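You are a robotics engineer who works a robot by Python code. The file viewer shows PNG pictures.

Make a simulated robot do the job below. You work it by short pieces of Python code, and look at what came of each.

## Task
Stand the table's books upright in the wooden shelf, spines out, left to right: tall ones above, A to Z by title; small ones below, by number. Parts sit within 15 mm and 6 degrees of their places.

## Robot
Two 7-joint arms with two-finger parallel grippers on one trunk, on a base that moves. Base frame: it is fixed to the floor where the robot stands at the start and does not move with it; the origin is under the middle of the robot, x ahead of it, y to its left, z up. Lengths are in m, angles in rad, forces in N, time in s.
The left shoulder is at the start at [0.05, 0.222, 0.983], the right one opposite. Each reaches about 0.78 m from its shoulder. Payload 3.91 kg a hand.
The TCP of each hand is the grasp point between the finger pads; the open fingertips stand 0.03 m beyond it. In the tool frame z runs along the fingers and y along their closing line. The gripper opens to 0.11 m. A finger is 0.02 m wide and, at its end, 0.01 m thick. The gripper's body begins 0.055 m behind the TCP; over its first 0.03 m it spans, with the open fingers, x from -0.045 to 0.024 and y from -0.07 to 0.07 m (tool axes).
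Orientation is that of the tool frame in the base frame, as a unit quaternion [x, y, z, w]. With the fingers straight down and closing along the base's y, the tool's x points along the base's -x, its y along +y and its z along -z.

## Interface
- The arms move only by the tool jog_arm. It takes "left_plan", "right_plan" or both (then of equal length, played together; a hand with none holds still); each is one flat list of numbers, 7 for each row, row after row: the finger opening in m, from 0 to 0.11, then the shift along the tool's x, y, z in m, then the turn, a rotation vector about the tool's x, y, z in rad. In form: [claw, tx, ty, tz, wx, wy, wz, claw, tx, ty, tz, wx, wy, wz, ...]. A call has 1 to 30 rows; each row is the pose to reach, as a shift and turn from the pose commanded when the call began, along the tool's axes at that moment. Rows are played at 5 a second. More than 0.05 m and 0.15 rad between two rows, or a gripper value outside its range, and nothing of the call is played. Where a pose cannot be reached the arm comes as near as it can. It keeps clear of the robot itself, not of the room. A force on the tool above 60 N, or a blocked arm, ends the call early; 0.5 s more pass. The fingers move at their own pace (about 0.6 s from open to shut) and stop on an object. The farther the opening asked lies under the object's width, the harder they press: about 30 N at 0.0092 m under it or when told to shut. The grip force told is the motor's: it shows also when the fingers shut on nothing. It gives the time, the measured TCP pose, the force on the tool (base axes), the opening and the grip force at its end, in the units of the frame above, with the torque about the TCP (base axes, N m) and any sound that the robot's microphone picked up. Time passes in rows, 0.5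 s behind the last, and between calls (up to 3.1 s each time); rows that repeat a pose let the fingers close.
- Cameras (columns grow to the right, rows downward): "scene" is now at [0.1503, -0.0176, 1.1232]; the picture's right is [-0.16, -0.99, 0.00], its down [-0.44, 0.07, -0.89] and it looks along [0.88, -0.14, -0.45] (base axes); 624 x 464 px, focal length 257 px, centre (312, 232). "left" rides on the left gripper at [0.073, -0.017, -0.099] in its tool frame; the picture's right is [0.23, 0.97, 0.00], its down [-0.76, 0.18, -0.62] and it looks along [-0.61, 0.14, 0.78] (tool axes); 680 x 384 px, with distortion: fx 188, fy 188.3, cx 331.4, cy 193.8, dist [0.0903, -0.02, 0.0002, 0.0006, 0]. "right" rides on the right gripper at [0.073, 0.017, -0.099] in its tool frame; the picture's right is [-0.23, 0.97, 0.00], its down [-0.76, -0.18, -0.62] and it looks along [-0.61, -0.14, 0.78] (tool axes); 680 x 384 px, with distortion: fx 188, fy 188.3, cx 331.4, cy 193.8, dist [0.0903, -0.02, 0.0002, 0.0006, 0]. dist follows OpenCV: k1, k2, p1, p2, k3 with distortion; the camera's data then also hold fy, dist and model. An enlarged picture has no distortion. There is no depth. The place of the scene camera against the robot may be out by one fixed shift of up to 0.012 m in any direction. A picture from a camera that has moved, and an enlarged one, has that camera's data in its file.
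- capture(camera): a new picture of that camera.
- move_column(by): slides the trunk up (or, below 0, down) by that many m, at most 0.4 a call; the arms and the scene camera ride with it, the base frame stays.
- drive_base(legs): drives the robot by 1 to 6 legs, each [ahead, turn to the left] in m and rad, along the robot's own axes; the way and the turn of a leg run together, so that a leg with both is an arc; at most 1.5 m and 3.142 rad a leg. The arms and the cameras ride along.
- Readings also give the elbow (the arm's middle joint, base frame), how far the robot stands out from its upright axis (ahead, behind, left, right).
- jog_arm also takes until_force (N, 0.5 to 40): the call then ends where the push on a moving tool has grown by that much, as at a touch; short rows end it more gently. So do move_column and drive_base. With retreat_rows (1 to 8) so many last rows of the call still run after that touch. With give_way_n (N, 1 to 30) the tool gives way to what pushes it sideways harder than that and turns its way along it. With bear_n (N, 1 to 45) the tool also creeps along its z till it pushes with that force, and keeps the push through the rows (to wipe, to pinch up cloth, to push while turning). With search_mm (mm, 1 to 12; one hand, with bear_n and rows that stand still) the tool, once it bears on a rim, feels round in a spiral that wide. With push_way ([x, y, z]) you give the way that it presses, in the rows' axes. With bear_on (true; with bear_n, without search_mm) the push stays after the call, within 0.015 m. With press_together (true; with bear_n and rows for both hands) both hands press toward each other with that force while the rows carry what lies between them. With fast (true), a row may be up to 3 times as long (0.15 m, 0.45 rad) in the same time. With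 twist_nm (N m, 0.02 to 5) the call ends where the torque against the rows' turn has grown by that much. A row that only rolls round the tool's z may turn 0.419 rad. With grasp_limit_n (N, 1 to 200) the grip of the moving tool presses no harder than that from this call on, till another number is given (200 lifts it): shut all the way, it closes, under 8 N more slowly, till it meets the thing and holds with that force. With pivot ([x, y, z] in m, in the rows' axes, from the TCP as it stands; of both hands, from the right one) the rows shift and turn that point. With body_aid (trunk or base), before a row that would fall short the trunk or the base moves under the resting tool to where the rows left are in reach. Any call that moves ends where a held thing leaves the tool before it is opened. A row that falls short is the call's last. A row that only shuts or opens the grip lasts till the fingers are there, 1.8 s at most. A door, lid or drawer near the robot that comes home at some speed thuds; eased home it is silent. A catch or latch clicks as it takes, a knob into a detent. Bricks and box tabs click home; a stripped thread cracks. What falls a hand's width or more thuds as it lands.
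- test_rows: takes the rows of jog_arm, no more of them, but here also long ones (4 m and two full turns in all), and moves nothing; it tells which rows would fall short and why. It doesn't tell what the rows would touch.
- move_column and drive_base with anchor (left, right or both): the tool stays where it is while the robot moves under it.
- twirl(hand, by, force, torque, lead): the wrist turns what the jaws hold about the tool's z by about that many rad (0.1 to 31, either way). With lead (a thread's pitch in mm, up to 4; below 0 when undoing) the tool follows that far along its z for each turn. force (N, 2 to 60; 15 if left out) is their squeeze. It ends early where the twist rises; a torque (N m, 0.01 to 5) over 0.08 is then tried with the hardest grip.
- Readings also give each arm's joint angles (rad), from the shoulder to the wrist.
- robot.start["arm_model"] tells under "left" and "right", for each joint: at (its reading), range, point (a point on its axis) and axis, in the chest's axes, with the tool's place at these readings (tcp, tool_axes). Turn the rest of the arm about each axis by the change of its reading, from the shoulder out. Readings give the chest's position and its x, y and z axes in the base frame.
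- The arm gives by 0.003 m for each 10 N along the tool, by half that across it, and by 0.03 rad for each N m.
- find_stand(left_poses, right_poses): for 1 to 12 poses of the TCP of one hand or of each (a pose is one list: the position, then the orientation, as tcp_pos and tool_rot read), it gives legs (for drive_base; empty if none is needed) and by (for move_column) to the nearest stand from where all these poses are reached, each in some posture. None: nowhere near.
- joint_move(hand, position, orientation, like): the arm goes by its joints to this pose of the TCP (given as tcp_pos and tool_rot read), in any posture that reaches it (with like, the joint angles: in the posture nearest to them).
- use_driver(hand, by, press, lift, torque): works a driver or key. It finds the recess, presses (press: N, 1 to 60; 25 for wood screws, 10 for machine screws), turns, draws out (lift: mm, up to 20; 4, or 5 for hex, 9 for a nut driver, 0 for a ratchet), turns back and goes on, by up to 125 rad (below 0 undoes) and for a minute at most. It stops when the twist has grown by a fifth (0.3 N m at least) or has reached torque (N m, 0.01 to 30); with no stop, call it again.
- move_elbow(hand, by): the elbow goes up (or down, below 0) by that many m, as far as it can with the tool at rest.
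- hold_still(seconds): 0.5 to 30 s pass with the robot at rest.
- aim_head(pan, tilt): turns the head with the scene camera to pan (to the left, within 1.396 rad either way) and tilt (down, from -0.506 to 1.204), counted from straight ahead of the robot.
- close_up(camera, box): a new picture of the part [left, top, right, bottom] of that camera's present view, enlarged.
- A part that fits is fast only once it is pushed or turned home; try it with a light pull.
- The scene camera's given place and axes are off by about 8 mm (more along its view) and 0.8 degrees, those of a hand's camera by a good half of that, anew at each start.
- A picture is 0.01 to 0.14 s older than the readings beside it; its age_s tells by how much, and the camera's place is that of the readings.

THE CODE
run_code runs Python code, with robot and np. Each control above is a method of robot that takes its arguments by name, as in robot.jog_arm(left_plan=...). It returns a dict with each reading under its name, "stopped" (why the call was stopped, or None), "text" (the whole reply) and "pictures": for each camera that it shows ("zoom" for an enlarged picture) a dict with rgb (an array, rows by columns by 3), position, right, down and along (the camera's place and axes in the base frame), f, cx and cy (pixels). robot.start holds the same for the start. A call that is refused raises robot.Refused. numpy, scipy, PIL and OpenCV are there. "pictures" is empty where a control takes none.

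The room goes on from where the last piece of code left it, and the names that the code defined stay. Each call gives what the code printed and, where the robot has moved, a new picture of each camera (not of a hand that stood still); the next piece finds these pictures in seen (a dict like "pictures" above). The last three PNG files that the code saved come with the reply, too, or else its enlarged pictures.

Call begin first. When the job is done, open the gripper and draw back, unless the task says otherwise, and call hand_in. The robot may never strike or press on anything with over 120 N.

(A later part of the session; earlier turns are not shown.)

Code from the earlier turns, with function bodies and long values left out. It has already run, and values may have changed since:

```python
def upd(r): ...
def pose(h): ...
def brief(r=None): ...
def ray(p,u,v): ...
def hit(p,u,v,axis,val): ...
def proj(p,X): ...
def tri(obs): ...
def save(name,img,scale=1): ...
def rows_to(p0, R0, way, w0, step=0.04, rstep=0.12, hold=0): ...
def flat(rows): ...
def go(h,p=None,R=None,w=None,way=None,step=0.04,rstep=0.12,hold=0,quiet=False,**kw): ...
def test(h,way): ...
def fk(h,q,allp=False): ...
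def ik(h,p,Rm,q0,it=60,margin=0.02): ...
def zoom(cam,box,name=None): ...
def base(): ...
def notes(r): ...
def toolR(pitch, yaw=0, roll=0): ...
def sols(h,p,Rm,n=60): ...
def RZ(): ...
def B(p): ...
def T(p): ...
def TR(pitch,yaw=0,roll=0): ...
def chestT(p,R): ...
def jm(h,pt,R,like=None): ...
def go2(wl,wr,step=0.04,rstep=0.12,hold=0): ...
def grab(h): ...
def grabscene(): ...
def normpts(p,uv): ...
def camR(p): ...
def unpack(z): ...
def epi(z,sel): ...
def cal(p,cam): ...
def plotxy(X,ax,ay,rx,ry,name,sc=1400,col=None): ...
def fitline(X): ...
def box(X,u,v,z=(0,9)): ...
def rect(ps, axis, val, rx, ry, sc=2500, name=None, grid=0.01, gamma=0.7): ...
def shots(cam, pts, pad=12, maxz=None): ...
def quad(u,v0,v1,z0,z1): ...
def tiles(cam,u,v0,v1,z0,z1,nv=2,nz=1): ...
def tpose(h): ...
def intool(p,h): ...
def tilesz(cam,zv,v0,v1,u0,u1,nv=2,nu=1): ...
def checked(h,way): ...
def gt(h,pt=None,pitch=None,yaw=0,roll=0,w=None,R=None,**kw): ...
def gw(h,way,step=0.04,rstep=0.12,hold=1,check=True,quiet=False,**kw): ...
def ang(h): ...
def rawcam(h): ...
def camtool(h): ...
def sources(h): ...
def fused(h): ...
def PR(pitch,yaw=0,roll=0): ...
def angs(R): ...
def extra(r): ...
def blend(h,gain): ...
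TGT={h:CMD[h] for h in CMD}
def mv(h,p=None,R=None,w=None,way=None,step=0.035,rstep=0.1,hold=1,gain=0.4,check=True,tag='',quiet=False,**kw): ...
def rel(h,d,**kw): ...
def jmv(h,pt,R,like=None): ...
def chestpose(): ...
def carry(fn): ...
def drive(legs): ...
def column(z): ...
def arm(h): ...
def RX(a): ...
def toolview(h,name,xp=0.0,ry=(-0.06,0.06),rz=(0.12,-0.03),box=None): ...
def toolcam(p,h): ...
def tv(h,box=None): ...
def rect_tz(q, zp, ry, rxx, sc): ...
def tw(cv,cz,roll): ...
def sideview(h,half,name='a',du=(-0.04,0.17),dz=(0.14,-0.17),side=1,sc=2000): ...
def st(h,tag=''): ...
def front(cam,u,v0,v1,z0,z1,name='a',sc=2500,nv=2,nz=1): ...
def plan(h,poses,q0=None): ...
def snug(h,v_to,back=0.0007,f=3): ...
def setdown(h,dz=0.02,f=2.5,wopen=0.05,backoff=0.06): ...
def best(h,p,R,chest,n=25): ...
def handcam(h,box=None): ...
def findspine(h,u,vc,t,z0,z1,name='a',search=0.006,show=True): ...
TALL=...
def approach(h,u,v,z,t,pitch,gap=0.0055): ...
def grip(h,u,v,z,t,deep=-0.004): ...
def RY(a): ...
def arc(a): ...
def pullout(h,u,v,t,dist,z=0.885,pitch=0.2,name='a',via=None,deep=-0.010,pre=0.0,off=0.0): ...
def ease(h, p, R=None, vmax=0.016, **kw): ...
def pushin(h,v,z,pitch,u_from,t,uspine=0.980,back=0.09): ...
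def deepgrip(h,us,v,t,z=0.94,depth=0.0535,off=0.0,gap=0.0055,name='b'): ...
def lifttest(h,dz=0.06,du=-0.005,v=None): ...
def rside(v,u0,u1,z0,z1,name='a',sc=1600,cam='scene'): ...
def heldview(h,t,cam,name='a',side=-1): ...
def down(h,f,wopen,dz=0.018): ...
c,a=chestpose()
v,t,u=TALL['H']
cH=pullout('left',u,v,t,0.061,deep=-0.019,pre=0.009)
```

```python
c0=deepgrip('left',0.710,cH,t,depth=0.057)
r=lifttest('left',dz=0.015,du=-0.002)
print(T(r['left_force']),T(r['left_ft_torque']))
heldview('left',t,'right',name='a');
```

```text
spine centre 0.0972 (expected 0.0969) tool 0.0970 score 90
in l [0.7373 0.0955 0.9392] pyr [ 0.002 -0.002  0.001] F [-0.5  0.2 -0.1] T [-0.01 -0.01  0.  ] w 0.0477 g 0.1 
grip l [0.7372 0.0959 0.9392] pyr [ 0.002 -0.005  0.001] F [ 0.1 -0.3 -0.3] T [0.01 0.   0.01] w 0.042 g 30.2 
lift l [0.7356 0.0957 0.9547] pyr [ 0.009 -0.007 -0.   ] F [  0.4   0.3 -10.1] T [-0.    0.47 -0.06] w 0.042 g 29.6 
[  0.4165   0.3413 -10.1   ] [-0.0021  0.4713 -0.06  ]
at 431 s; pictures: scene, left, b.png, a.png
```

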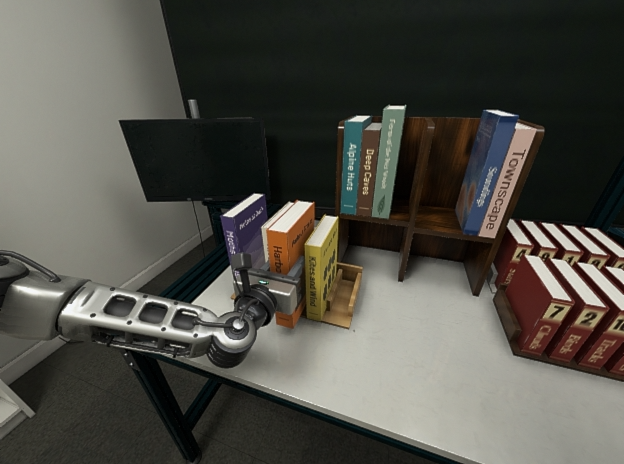

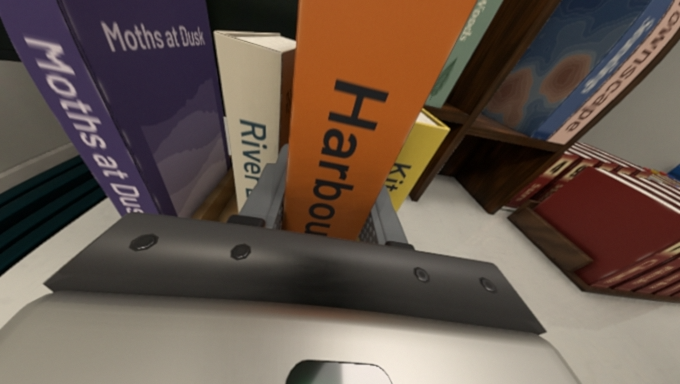

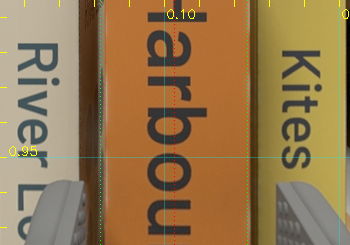

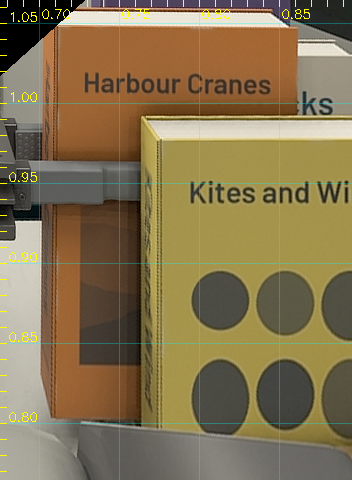

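```python
ease('left',[0.742,c0,1.172],vmax=0.013)
ease('left',[0.78,-0.1135,1.172],vmax=0.014)
ease('left',[0.838,-0.1135,1.138],vmax=0.008);arm('left')
upd(robot.aim_head(pan=0.0,tilt=0.3))
def topcheck(h,ztop,uplane,name='a',half=0.06,dz=0.05):
    p=fused(h)[0]
    s=shots('scene',[[a,p[1]+b,c] for a in(p[0]-0.03,1.0) for b in(-half,half) for c in(ztop-dz,ztop+0.01)],pad=3)
    a=rect(s,2,ztop,(p[1]+half,p[1]-half),(0.99,p[0]-0.05),3500);b=rect(s,0,uplane,(p[1]+half,p[1]-half),(ztop+0.02,ztop+0.02-a.shape[0]/3500-1e-6),3500)
    n=min(len(a),len(b));save(name,np.hstack([a[:n],b[:n]]))
topcheck('left',fused('left')[0][2]-0.1515+0.243,0.978)
```

```text
l [0.7431 0.097  1.1727] pyr [-0.003  0.001  0.002] F [-0.  -0.5 -9.7] T [-0.    0.47 -0.02] w 0.042 g 29.8 
 l [ 0.7801 -0.1139  1.1721] pyr [ 0.     0.001 -0.003] F [-0.  -0.2 -9.6] T [0.04 0.43 0.03] w 0.042 g 29.4 
 l [ 0.8381 -0.1144  1.1386] pyr [-0.001  0.003  0.002] F [ -0.4   0.3 -10.3] T [0.02 0.44 0.  ] w 0.042 g 29.7 
   q [1.669, 0.305, -1.691, 1.58, 0.063, -1.278, -1.477] elbow [0.545 0.154 1.163] wrist [ 0.648 -0.115  1.138] chest [ 0.204 -0.136  1.137]
at 446 s; pictures: scene, left, a.png
```

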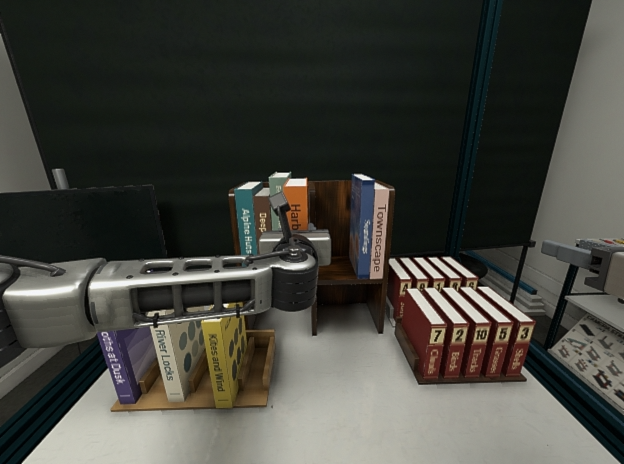

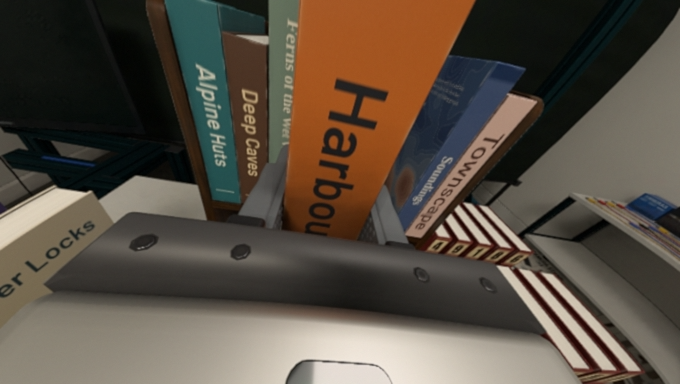

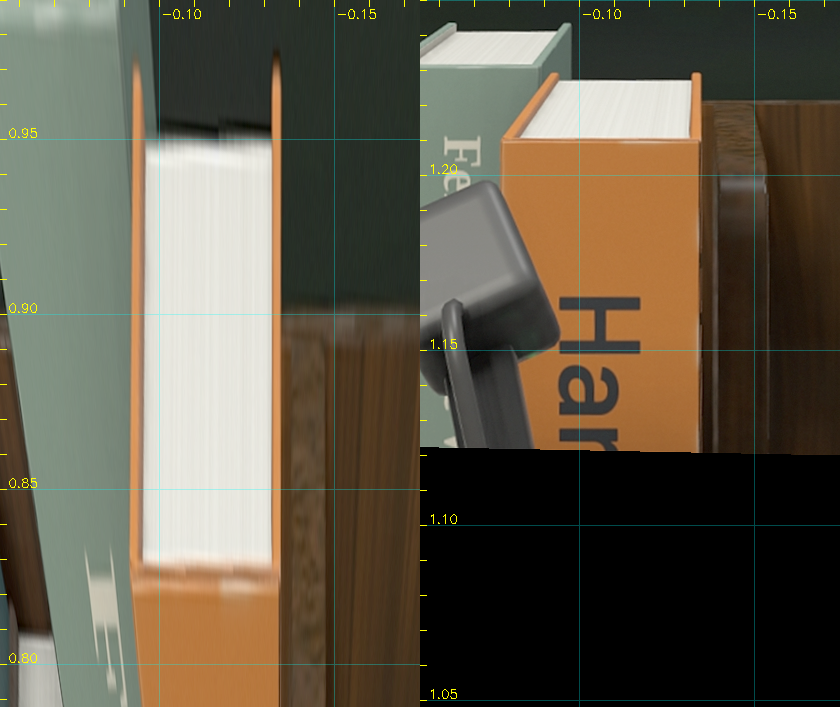

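```python
ease('left',[0.87,-0.1138,1.137],vmax=0.004,until_force=4)
r=ease('left',[0.944,-0.1138,1.134],vmax=0.005,until_force=4)
if fused('left')[0][0]>0.9405:
    down('left',8,0.050)
```

```text
l [ 0.8711 -0.1132  1.1358] pyr [0.    0.002 0.   ] F [-0.5  0.2 -9.5] T [ 0.    0.49 -0.03] w 0.042 g 29.6 
 l [ 0.944  -0.1141  1.1346] pyr [-0.     0.003  0.001] F [  0.1  -0.4 -10.1] T [0.03 0.47 0.  ] w 0.042 g 30.1 
down l [ 0.9428 -0.1123  1.1248] pyr [-0.014  0.002 -0.001] F [-1.6 -0.6 -1.6] T [-0.    0.27 -0.01] w 0.042 g 30.4 STOP touch row 16 
open l [ 0.9431 -0.1131  1.1225] pyr [ 0.     0.001 -0.   ] F [-0.3  0.2 -0.1] T [ 0.01  0.   -0.01] w 0.0498 g 0.0
at 460 s; pictures: scene, left
```

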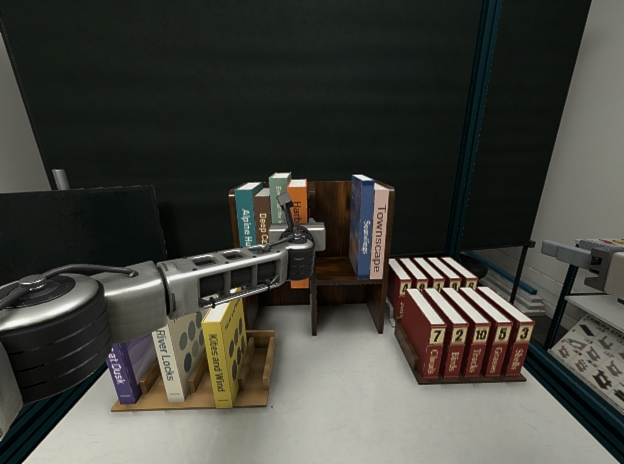

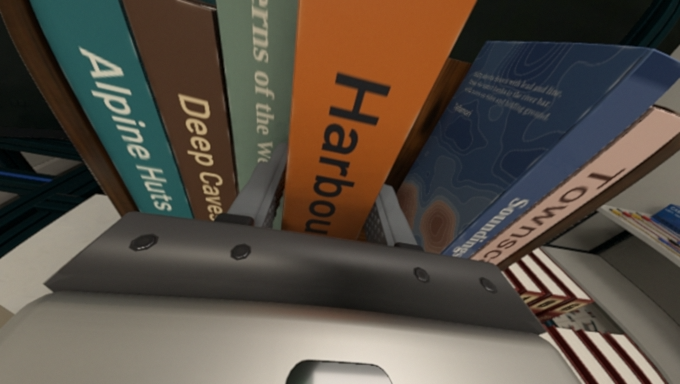

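```python
pushin('left',-0.1132,1.06,0.25,0.917,0.042);arm('left')
upd(robot.aim_head(pan=0.2,tilt=0.45))
mv('left',way=[([0.76,-0.07,1.09],PR(0.1),None),([0.70,0.10,1.07],PR(0.0),0.05),([0.70,0.148,0.96],None,None)],quiet=True);arm('left')
front('scene',0.980,0.07,-0.36,0.94,1.24,sc=2000,nv=3);
v,t,u=TALL['R']
c0=deepgrip('left',u,v,t,depth=0.0535,gap=0.014)
r=lifttest('left',dz=0.06,du=-0.008)
```

```text
push l [ 0.9389 -0.1134  1.0597] pyr [ 0.253 -0.005  0.001] F [-0.4  0.6 -0.3] T [-0.01 -0.01 -0.02] w 0.0148 g 0.1 
end l [ 0.9483 -0.1142  1.0606] pyr [ 0.252 -0.007  0.001] F [-3.4  0.1  1.2] T [ 0.02 -0.02  0.02] w 0.0148 g 0.2 
   q [1.604, 0.278, -1.681, 1.45, 0.279, -1.162, -1.576] elbow [0.548 0.145 1.146] wrist [ 0.676 -0.112  1.119] chest [ 0.204 -0.136  1.139]
   q [1.326, 1.222, -1.991, 2.135, -0.717, -1.117, -1.026] elbow [0.372 0.358 1.102] wrist [0.511 0.148 0.96 ] chest [ 0.204 -0.136  1.139]
spine centre 0.1499 (expected 0.1478) tool 0.1467 score 191
in l [0.7936 0.1494 0.9391] pyr [ 0.001  0.002 -0.   ] F [ 0.3  1.4 -0.5] T [ 0.03 -0.01  0.05] w 0.0482 g 0.1 
grip l [0.7936 0.149  0.9396] pyr [ 0.001 -0.004 -0.001] F [-1.  -0.3 -0.8] T [-0.    0.01 -0.22] w 0.0349 g 30.0 
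lift l [0.7868 0.1494 0.9985] pyr [0.006 0.004 0.002] F [ 0.9 -1.1 -8. ] T [0.02 0.41 0.  ] w 0.0349 g 30.0
at 484 s; pictures: scene, left, a.png, b.png
```

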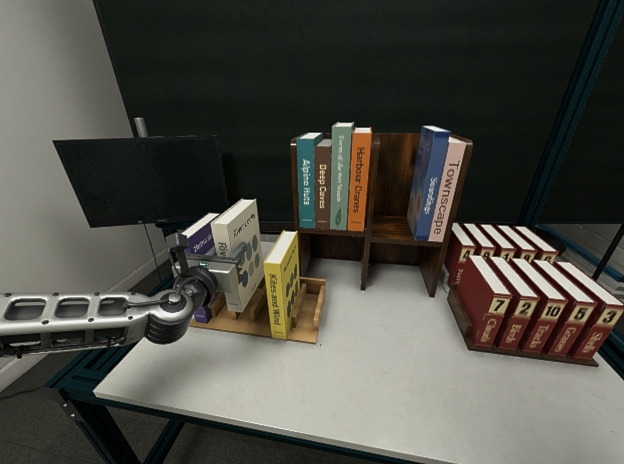

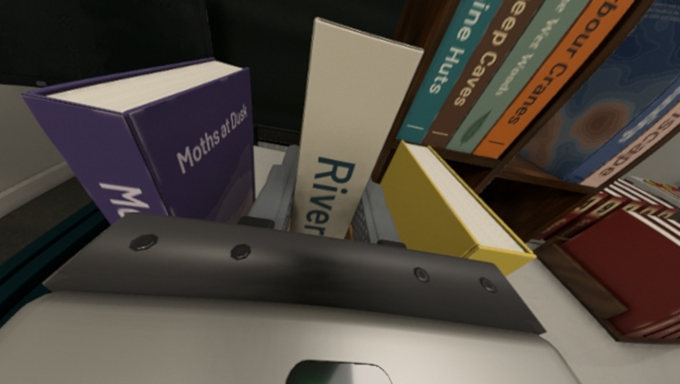

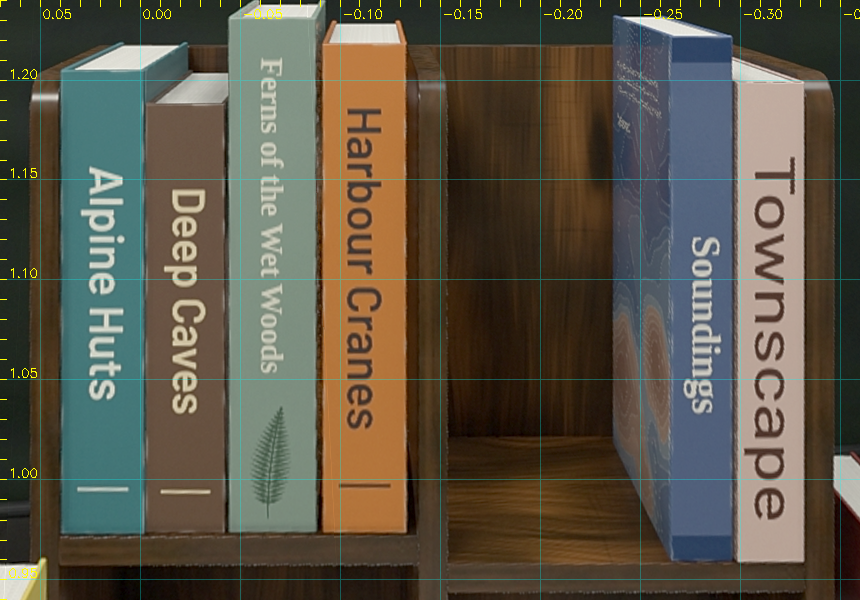

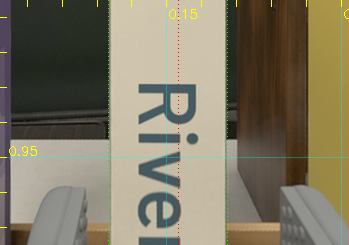

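```python
def slowdrive(d): return carry(lambda:robot.drive_base(legs=[[float(d),0.0]],until_force=20))
ease('left',[0.77,c0,1.172],vmax=0.013)
ease('left',[0.735,-0.12,1.172],vmax=0.016)
slowdrive(0.09)
ease('left',[0.835,-0.232,1.124],PR(0.0),vmax=0.012);arm('left')
heldview('left',t,'right',name='a');
```

```text
l [0.7689 0.1498 1.1709] pyr [ 0.001  0.003 -0.004] F [ 0.5  0.3 -7.9] T [0.   0.43 0.01] w 0.0349 g 30.4 
 l [ 0.7358 -0.1193  1.1723] pyr [ 0.002 -0.004  0.   ] F [ 0.1 -0.3 -7. ] T [-0.03  0.42 -0.01] w 0.0349 g 30.1 
chest [ 0.2926 -0.1363  1.1388] -0.009
 l [ 0.8344 -0.2314  1.1242] pyr [ 0.002 -0.004  0.002] F [ 0.3 -0.5 -7.7] T [-0.03  0.39  0.02] w 0.0349 g 30.4 
   q [1.719, -0.035, -1.763, 1.604, 0.154, -1.613, -1.372] elbow [0.639 0.054 1.18 ] wrist [ 0.645 -0.23   1.125] chest [ 0.293 -0.135  1.14 ]
at 500 s; pictures: scene, right, left, a.png
```

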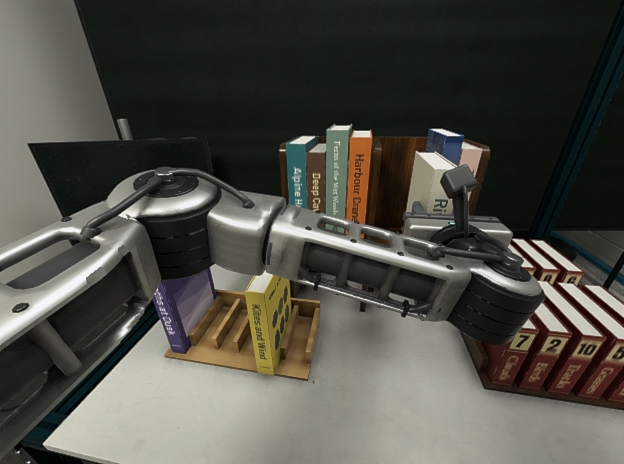

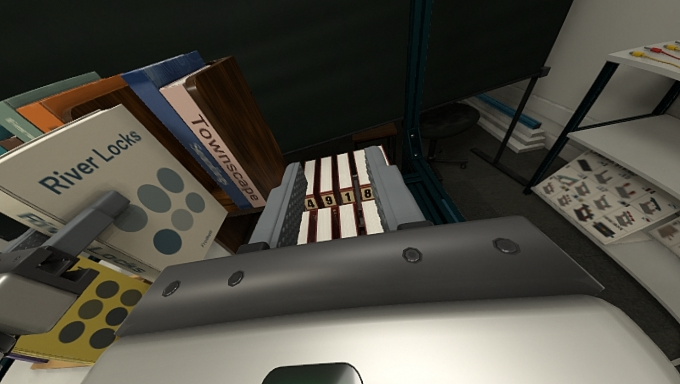

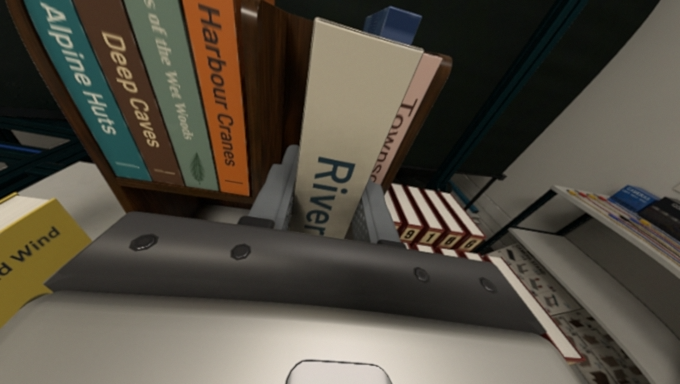

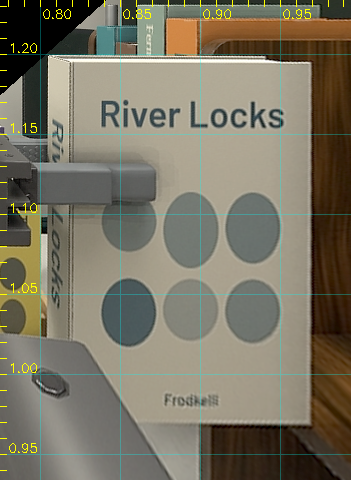

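```python
ease('left',[0.943,-0.234,1.123],vmax=0.012)
ease('left',[0.943,-0.242,1.1185],vmax=0.004)
snug('left',-0.254,f=4)
down('left',7,0.043);arm('left')
pushin('left',TGT['left'][0][1]-0.0003,1.05,0.2,0.924,0.035);arm('left')
```

```text
l [ 0.9415 -0.2333  1.1219] pyr [ 0.003 -0.004  0.001] F [-0.7 -0.4 -7. ] T [-0.01  0.41  0.01] w 0.0349 g 29.5 
 l [ 0.9447 -0.2419  1.1184] pyr [-0.003  0.003 -0.004] F [-0.8 -0.4 -7.2] T [-0.01  0.39  0.02] w 0.0349 g 30.3 
side l [ 0.9438 -0.2493  1.1182] pyr [-0.004  0.007  0.   ] F [-0.3  2.5 -6.4] T [0.13 0.39 0.05] w 0.0349 g 29.8 STOP touch row 10 
down l [ 0.9422 -0.25    1.1109] pyr [-0.006  0.006  0.   ] F [ 0.5 -0.4 -2.1] T [-0.03  0.21 -0.01] w 0.0349 g 30.4 STOP touch row 11 
open l [ 0.9421 -0.2499  1.1096] pyr [ 0.003  0.005 -0.002] F [ 0.1  0.6 -0.8] T [ 0.01 -0.01 -0.02] w 0.0429 g 0.1 
   q [1.646, -0.192, -1.803, 1.026, 0.133, -1.211, -1.388] elbow [0.632 0.008 1.157] wrist [ 0.752 -0.25   1.112] chest [ 0.292 -0.135  1.14 ]
push l [ 0.9399 -0.2506  1.0476] pyr [ 0.202  0.002 -0.001] F [-3.4 -0.8  2.3] T [-0.01 -0.04  0.02] w 0.0078 g 0.1 
end l [ 0.9479 -0.2502  1.05  ] pyr [ 0.201  0.    -0.   ] F [-3.3  0.5 -0.8] T [-0.02 -0.02  0.02] w 0.0078 g 0.1 
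   q [1.609, -0.099, -1.744, 1.417, 0.255, -1.485, -1.415] elbow [0.638 0.033 1.146] wrist [ 0.674 -0.25   1.099] chest [ 0.293 -0.137  1.138]
at 522 s; pictures: scene, left
```

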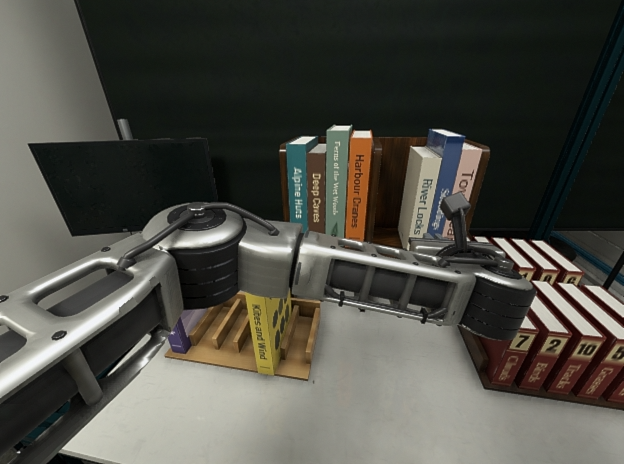

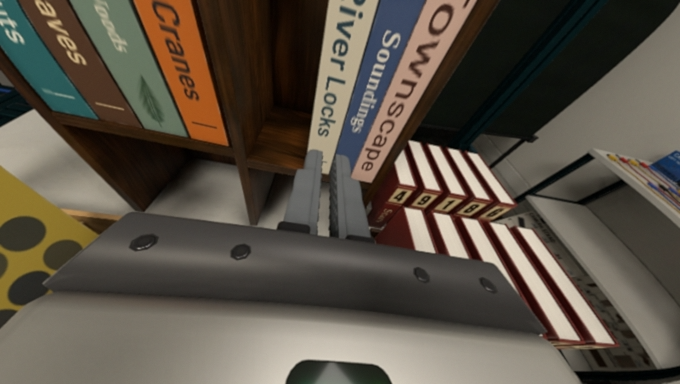

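```python
mv('left',[0.84,-0.05,1.12],PR(0.05),w=0.047,quiet=True)
c,a=chestpose();drive([[0.20-c[0],0]])
mv('left',way=[([0.72,0.10,1.12],PR(0.0),None),([0.69,0.25,1.08],None,None),([0.70,0.2516,0.95],None,None)],quiet=True);arm('left')
upd(robot.aim_head(pan=0.35,tilt=0.45))
front('scene',0.980,0.07,-0.36,0.94,1.24,sc=2000,nv=3);
rside(0.2352,0.72,0.96,0.77,1.06,name='b',sc=2000);
```

```text
chest [ 0.201 -0.135  1.138] -0.011
   q [1.436, 1.419, -2.114, 1.963, -0.956, -0.867, -0.723] elbow [0.317 0.377 1.119] wrist [0.512 0.249 0.95 ] chest [ 0.201 -0.135  1.138]
at 530 s; pictures: scene, right, left, a.png, b.png
```

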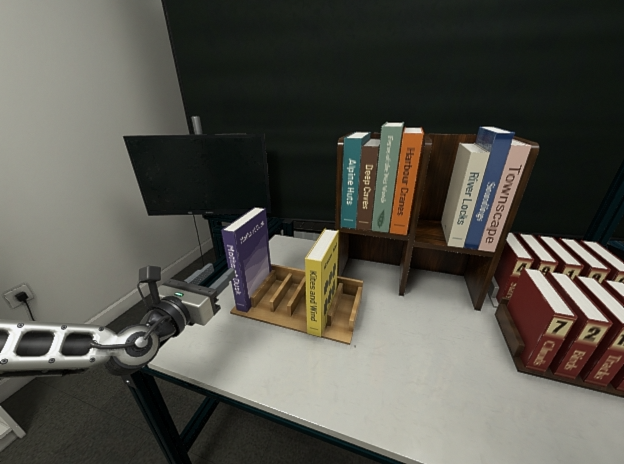

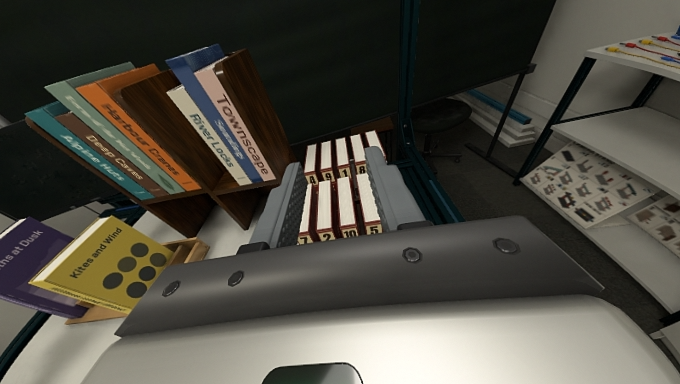

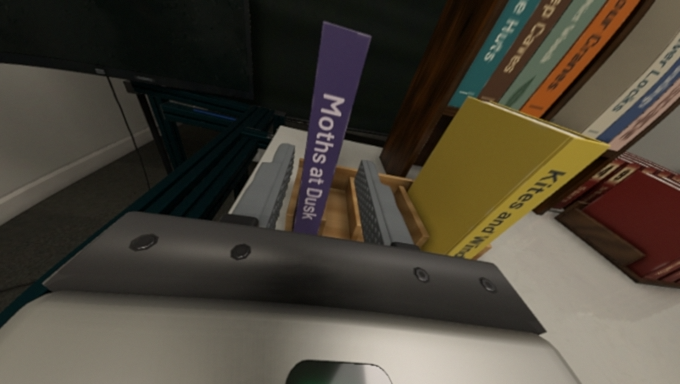

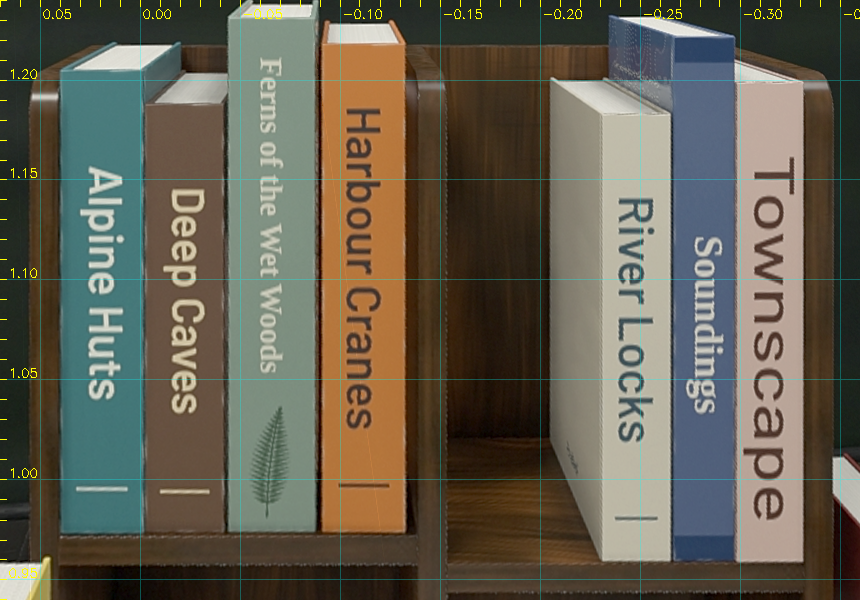

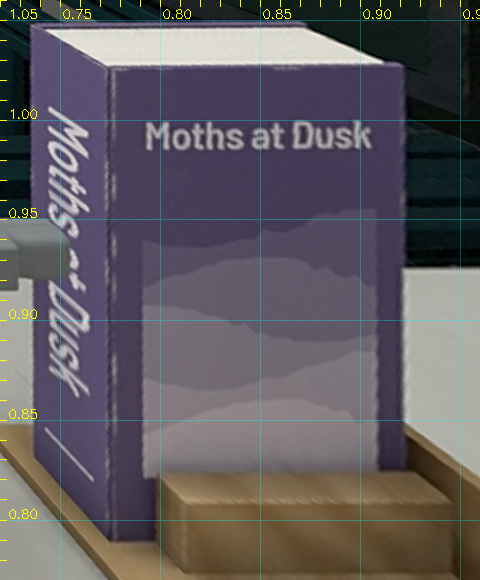

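```python
v,t,u=TALL['M']
c0=deepgrip('left',0.775,v+0.001,t,depth=0.051,gap=0.014)
r=lifttest('left',dz=0.06,du=-0.008)
ease('left',[0.77,c0-0.02,1.172],vmax=0.013)
ease('left',[0.75,0.05,1.172],vmax=0.016,quiet=True)
ease('left',[0.735,-0.12,1.172],vmax=0.016)
slowdrive(0.09)
ease('left',[0.832,-0.200,1.124],PR(0.0),vmax=0.012);arm('left')
heldview('left',t,'right',name='a');
```

```text
spine centre 0.2509 (expected 0.2526) tool 0.2531 score 100
in l [0.7969 0.2511 0.9395] pyr [ 0.004  0.003 -0.001] F [-1.4  0.9 -0.2] T [ 0.01 -0.01  0.01] w 0.0467 g 0.1 
grip l [0.7969 0.2503 0.9394] pyr [ 0.004  0.003 -0.001] F [0.8 0.6 0.5] T [ 0.03 -0.02  0.08] w 0.0327 g 29.8 
lift l [0.7883 0.2504 1.0002] pyr [ 0.005 -0.    -0.001] F [ 1.  -0.7 -7. ] T [0.01 0.36 0.01] w 0.0327 g 29.8 
 l [0.7708 0.2296 1.1709] pyr [ 0.005  0.    -0.001] F [ 1.2  0.2 -7.5] T [ 0.    0.39 -0.04] w 0.0327 g 29.8 
 l [ 0.7367 -0.1198  1.1709] pyr [-0.002  0.002 -0.003] F [ 0.9 -0.1 -7.6] T [0.02 0.35 0.03] w 0.0327 g 29.8 
chest [ 0.292  -0.1354  1.1422] -0.01
 l [ 0.8313 -0.2003  1.1235] pyr [-0.002  0.003 -0.003] F [-0.5  0.6 -7.1] T [ 0.03  0.38 -0.02] w 0.0327 g 29.6 
   q [1.785, 0.047, -1.841, 1.717, 0.195, -1.625, -1.285] elbow [0.636 0.078 1.2  ] wrist [ 0.641 -0.2    1.123] chest [ 0.292 -0.136  1.142]
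at 557 s; pictures: scene, right, left, b.png, a.png
```

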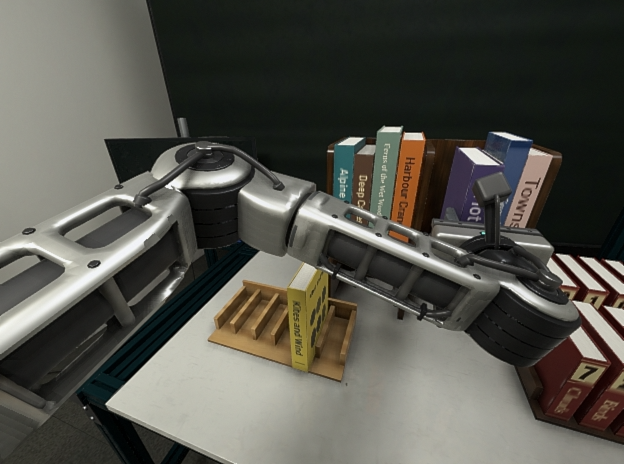

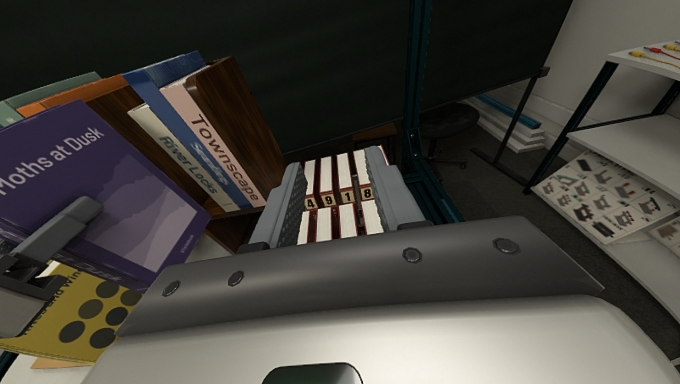

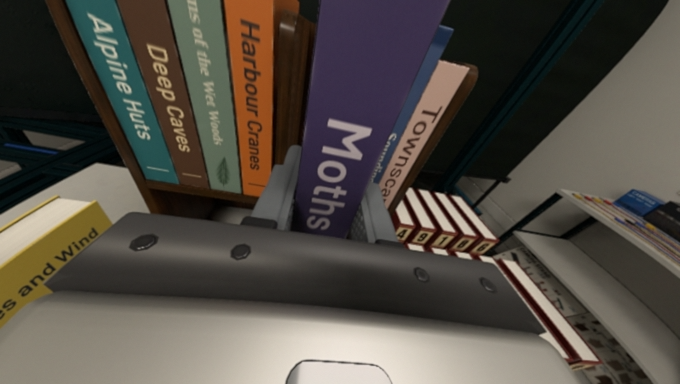

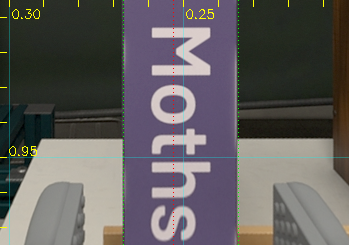

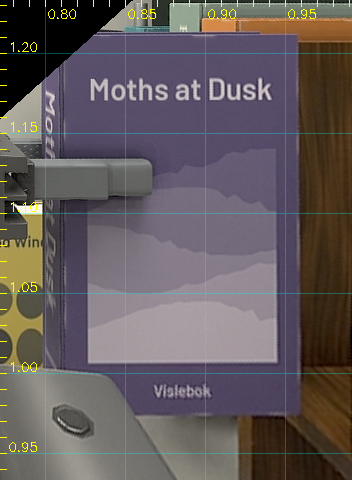

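```python
ease('left',[0.943,-0.201,1.122],vmax=0.012)
ease('left',[0.943,-0.209,1.1175],vmax=0.004)
snug('left',-0.222,f=5)
down('left',6.5,0.041)
pushin('left',TGT['left'][0][1]-0.0003,1.05,0.2,0.921,0.033)
mv('left',[0.84,-0.05,1.12],PR(0.05),w=0.048,quiet=True)
c,a=chestpose();drive([[0.20-c[0],0]])
mv('left',way=[([0.70,0.0,1.08],PR(0.0),None),([0.685,0.043,0.95],None,None)],quiet=True);arm('left')
upd(robot.aim_head(pan=0.0,tilt=0.45))
front('scene',0.980,-0.12,-0.36,0.94,1.24,sc=3000,nv=2,nz=2);
```

```text
l [ 0.943  -0.2001  1.1227] pyr [0.    0.003 0.   ] F [-0.2  0.4 -7.1] T [-0.02  0.39  0.  ] w 0.0327 g 30.4 
 l [ 0.9454 -0.2093  1.117 ] pyr [0.001 0.002 0.   ] F [ 0.5 -0.4 -6.6] T [-0.03  0.41 -0.01] w 0.0327 g 29.7 
side l [ 0.9434 -0.2153  1.1168] pyr [0.    0.007 0.   ] F [ 1.   2.6 -7.8] T [0.02 0.35 0.08] w 0.0327 g 30.4 STOP touch row 9 
down l [ 0.9406 -0.215   1.1094] pyr [-0.01  -0.006 -0.001] F [-0.5  0.8 -1.7] T [-0.07  0.19  0.03] w 0.0327 g 30.2 STOP touch row 12 
open l [ 0.9415 -0.2147  1.1088] pyr [-0.002 -0.005 -0.003] F [ 0.9  0.3 -0.2] T [0.01 0.01 0.01] w 0.041 g 0.1 
push l [ 0.9393 -0.2159  1.0503] pyr [ 0.2   -0.003  0.   ] F [0.3 0.1 0.8] T [ 0.02 -0.02 -0.01] w 0.0058 g 0.0 
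end l [ 0.9475 -0.2156  1.0498] pyr [ 0.2   -0.003  0.001] F [-1.9  0.   1.8] T [-0.   -0.02  0.05] w 0.0059 g 0.3 
chest [ 0.1977 -0.1356  1.1422] -0.012
   q [1.443, 0.784, -2.206, 2.142, -0.538, -1.55, -1.037] elbow [0.471 0.283 1.105] wrist [0.495 0.04  0.951] chest [ 0.198 -0.135  1.146]
at 586 s; pictures: scene, right, left, a.png
```

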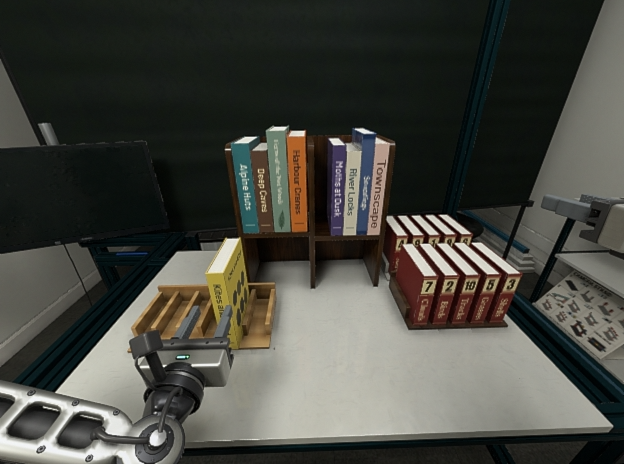

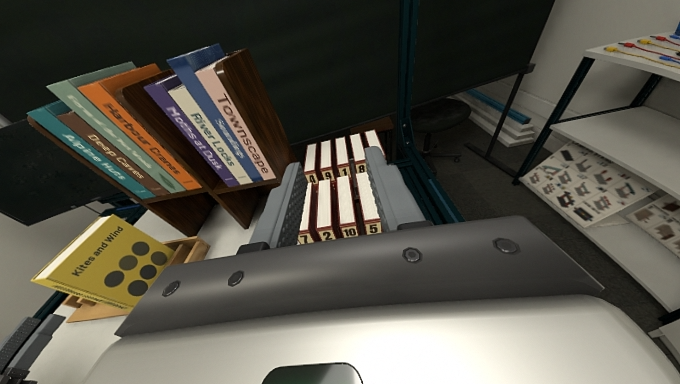

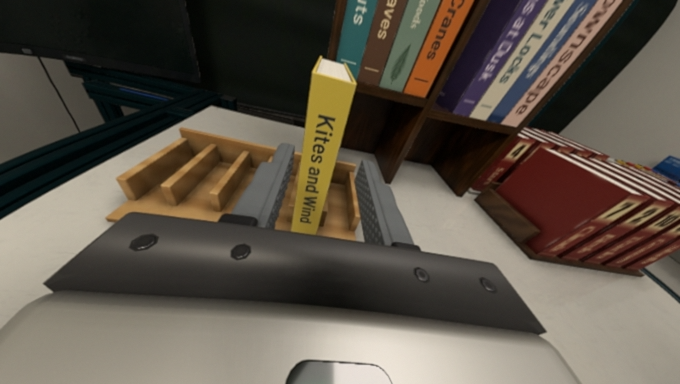

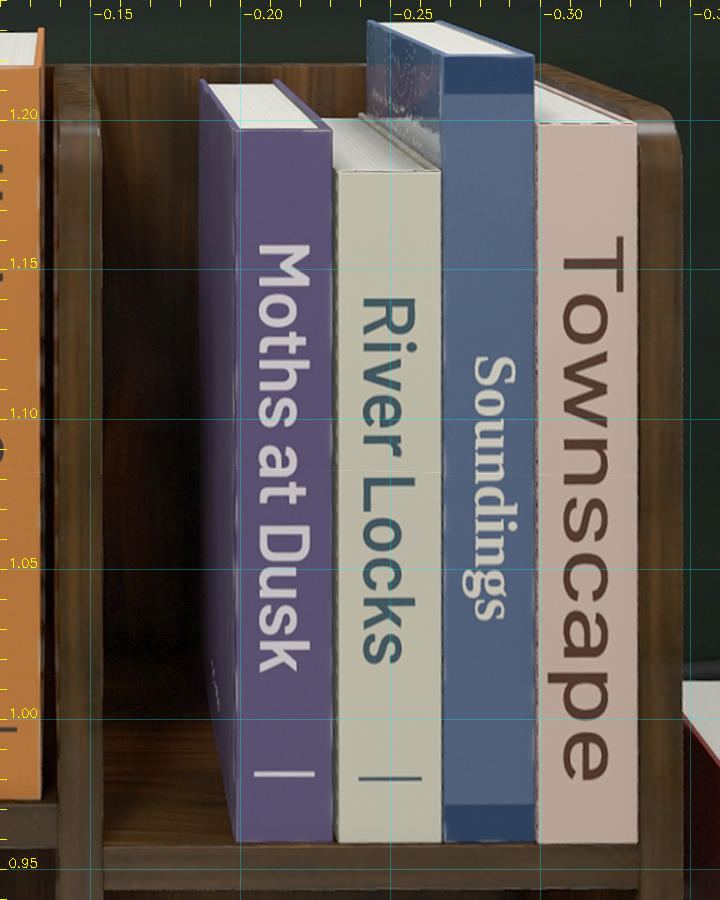

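```python
v,t,u=TALL['K']
c0=deepgrip('left',0.759,0.043,t,depth=0.050,gap=0.014)
r=lifttest('left',dz=0.07,du=-0.008)
ease('left',[0.735,-0.12,1.125],vmax=0.014)
slowdrive(0.08)
ease('left',[0.835,-0.176,1.123],PR(0.0),vmax=0.010);arm('left')
upd(robot.aim_head(pan=0.0,tilt=0.3))
topcheck('left',fused('left')[0][2]-0.1515+0.211,0.978)
heldview('left',t,'right',name='b');
```

```text
spine centre 0.0447 (expected 0.0430) tool 0.0427 score 151
in l [0.78   0.046  0.9398] pyr [ 0.002 -0.001 -0.001] F [-0.2 -0.4  0.4] T [ 0.    0.02 -0.02] w 0.0475 g 0.1 
grip l [0.7793 0.0453 0.9397] pyr [ 0.003 -0.    -0.001] F [-0.5 -0.1 -1. ] T [0.02 0.02 0.01] w 0.0347 g 29.3 
lift l [0.7711 0.0471 1.0093] pyr [ 0.006 -0.001 -0.001] F [ 0.1 -0.2 -6.2] T [ 0.01  0.35 -0.01] w 0.0347 g 29.6 
 l [ 0.734  -0.1214  1.1253] pyr [-0.002 -0.002 -0.001] F [ 0.2  0.9 -6.8] T [ 0.04  0.35 -0.01] w 0.0347 g 29.8 
chest [ 0.2774 -0.1367  1.1422] -0.014
 l [ 0.8336 -0.1762  1.122 ] pyr [-0.002 -0.004 -0.001] F [ 0.2 -0.8 -5.8] T [-0.01  0.37  0.03] w 0.0347 g 29.9 
   q [1.728, 0.15, -1.796, 1.744, 0.12, -1.573, -1.347] elbow [0.625 0.106 1.184] wrist [ 0.644 -0.176  1.123] chest [ 0.278 -0.137  1.142]
at 606 s; pictures: scene, right, left, a.png, b.png
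```

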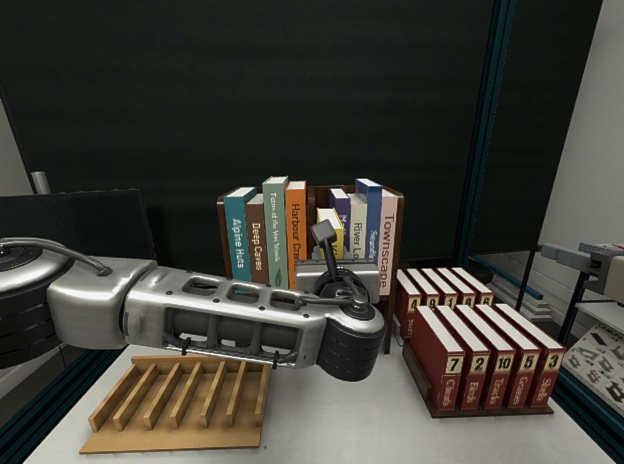

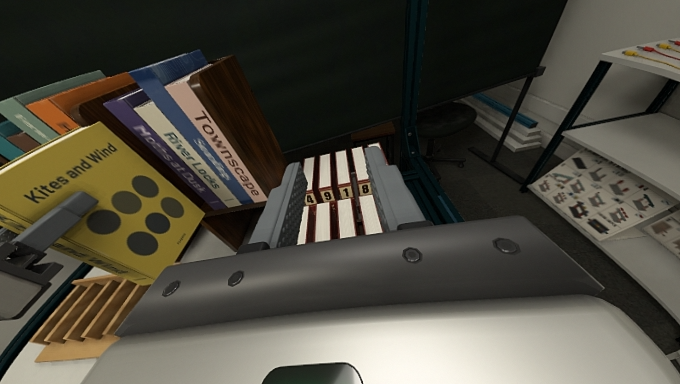

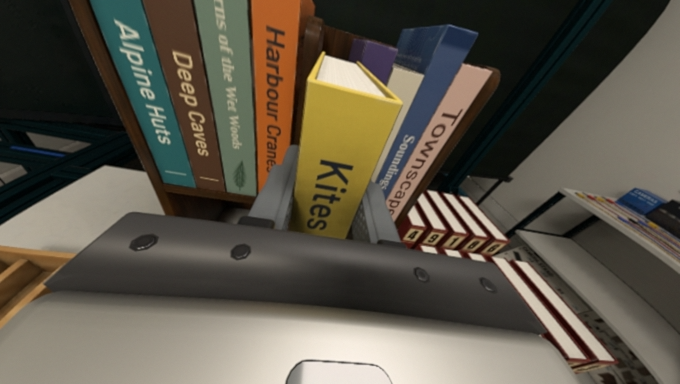

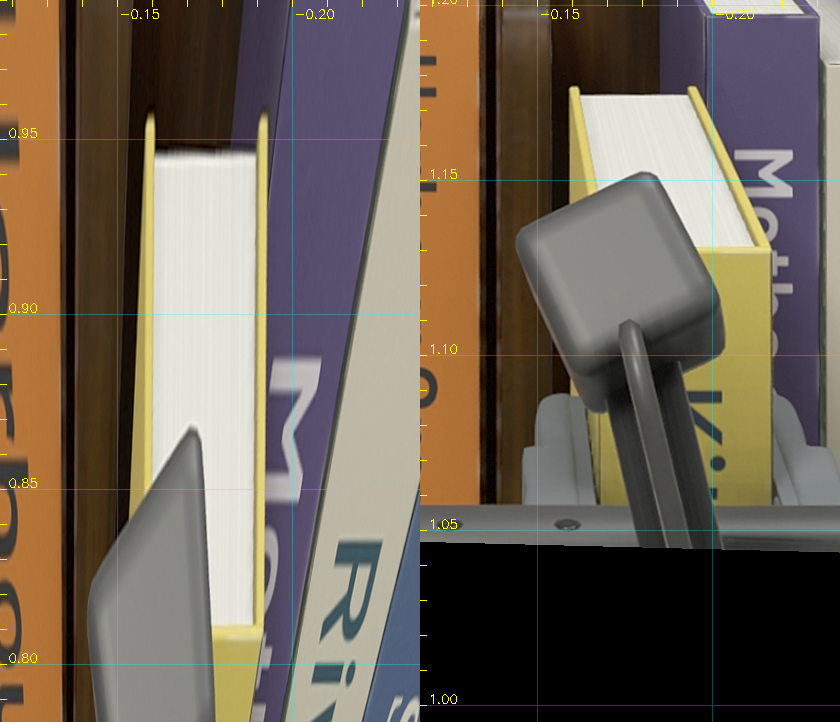

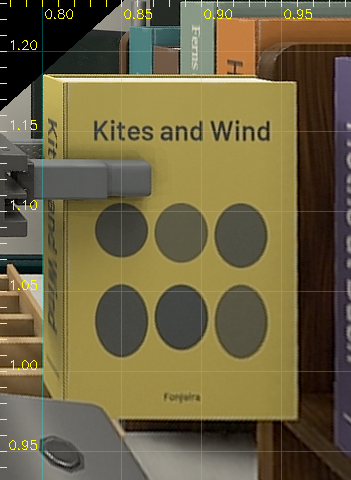

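```python
ease('left',[0.87,-0.176,1.122],vmax=0.004,until_force=4)
r=ease('left',[0.943,-0.176,1.119],vmax=0.005,until_force=4)
assert fused('left')[0][0]>0.939
down('left',5.5,0.043)
pushin('left',-0.176,1.05,0.2,0.922,0.0345)
mv('left',way=[([0.84,-0.05,1.12],PR(0.05),0.048),([0.78,0.24,1.15],PR(0.1),None)],quiet=True);arm('left')
upd(robot.aim_head(pan=0.0,tilt=0.55))
front('scene',0.980,0.07,-0.36,0.76,1.24,sc=2000,nv=2,nz=2);
rect(tilesz('scene',0.838,0.08,-0.12,0.90,1.0,1,1),2,0.838,(0.08,-0.12),(1.0,0.90),4000,'b');
```

```text
l [ 0.8712 -0.1761  1.1224] pyr [ 0.001  0.004 -0.   ] F [ 0.7 -0.1 -6.1] T [-0.04  0.35  0.01] w 0.0347 g 30.0 
 l [ 0.9419 -0.1773  1.1181] pyr [ 0.003  0.004 -0.001] F [ 0.7  0.1 -7.1] T [-0.01  0.34  0.  ] w 0.0347 g 30.0 
down l [ 0.9424 -0.1766  1.1113] pyr [-0.005 -0.006 -0.001] F [-0.2 -1.2 -1.1] T [ 0.03  0.3  -0.01] w 0.0347 g 30.1 STOP touch row 12 
open l [ 0.9426 -0.1769  1.1097] pyr [-0.004 -0.007 -0.001] F [ 0.  -1.1  0.4] T [0.01 0.04 0.03] w 0.043 g 0.1 
push l [ 0.9407 -0.1746  1.0487] pyr [0.205 0.003 0.002] F [-1.7  0.2  0.1] T [-0.03 -0.05  0.01] w 0.0076 g 0.0 
end l [ 0.9484 -0.1769  1.0496] pyr [0.205 0.003 0.003] F [-1.7  0.5  0.7] T [-0.01 -0.04  0.01] w 0.0077 g 0.1 
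   q [1.899, 1.614, -1.792, 2.19, 0.351, -0.628, -1.869] elbow [0.343 0.383 1.139] wrist [0.591 0.24  1.167] chest [ 0.278 -0.136  1.141]
at 634 s; pictures: scene, left, a.png, b.png
```

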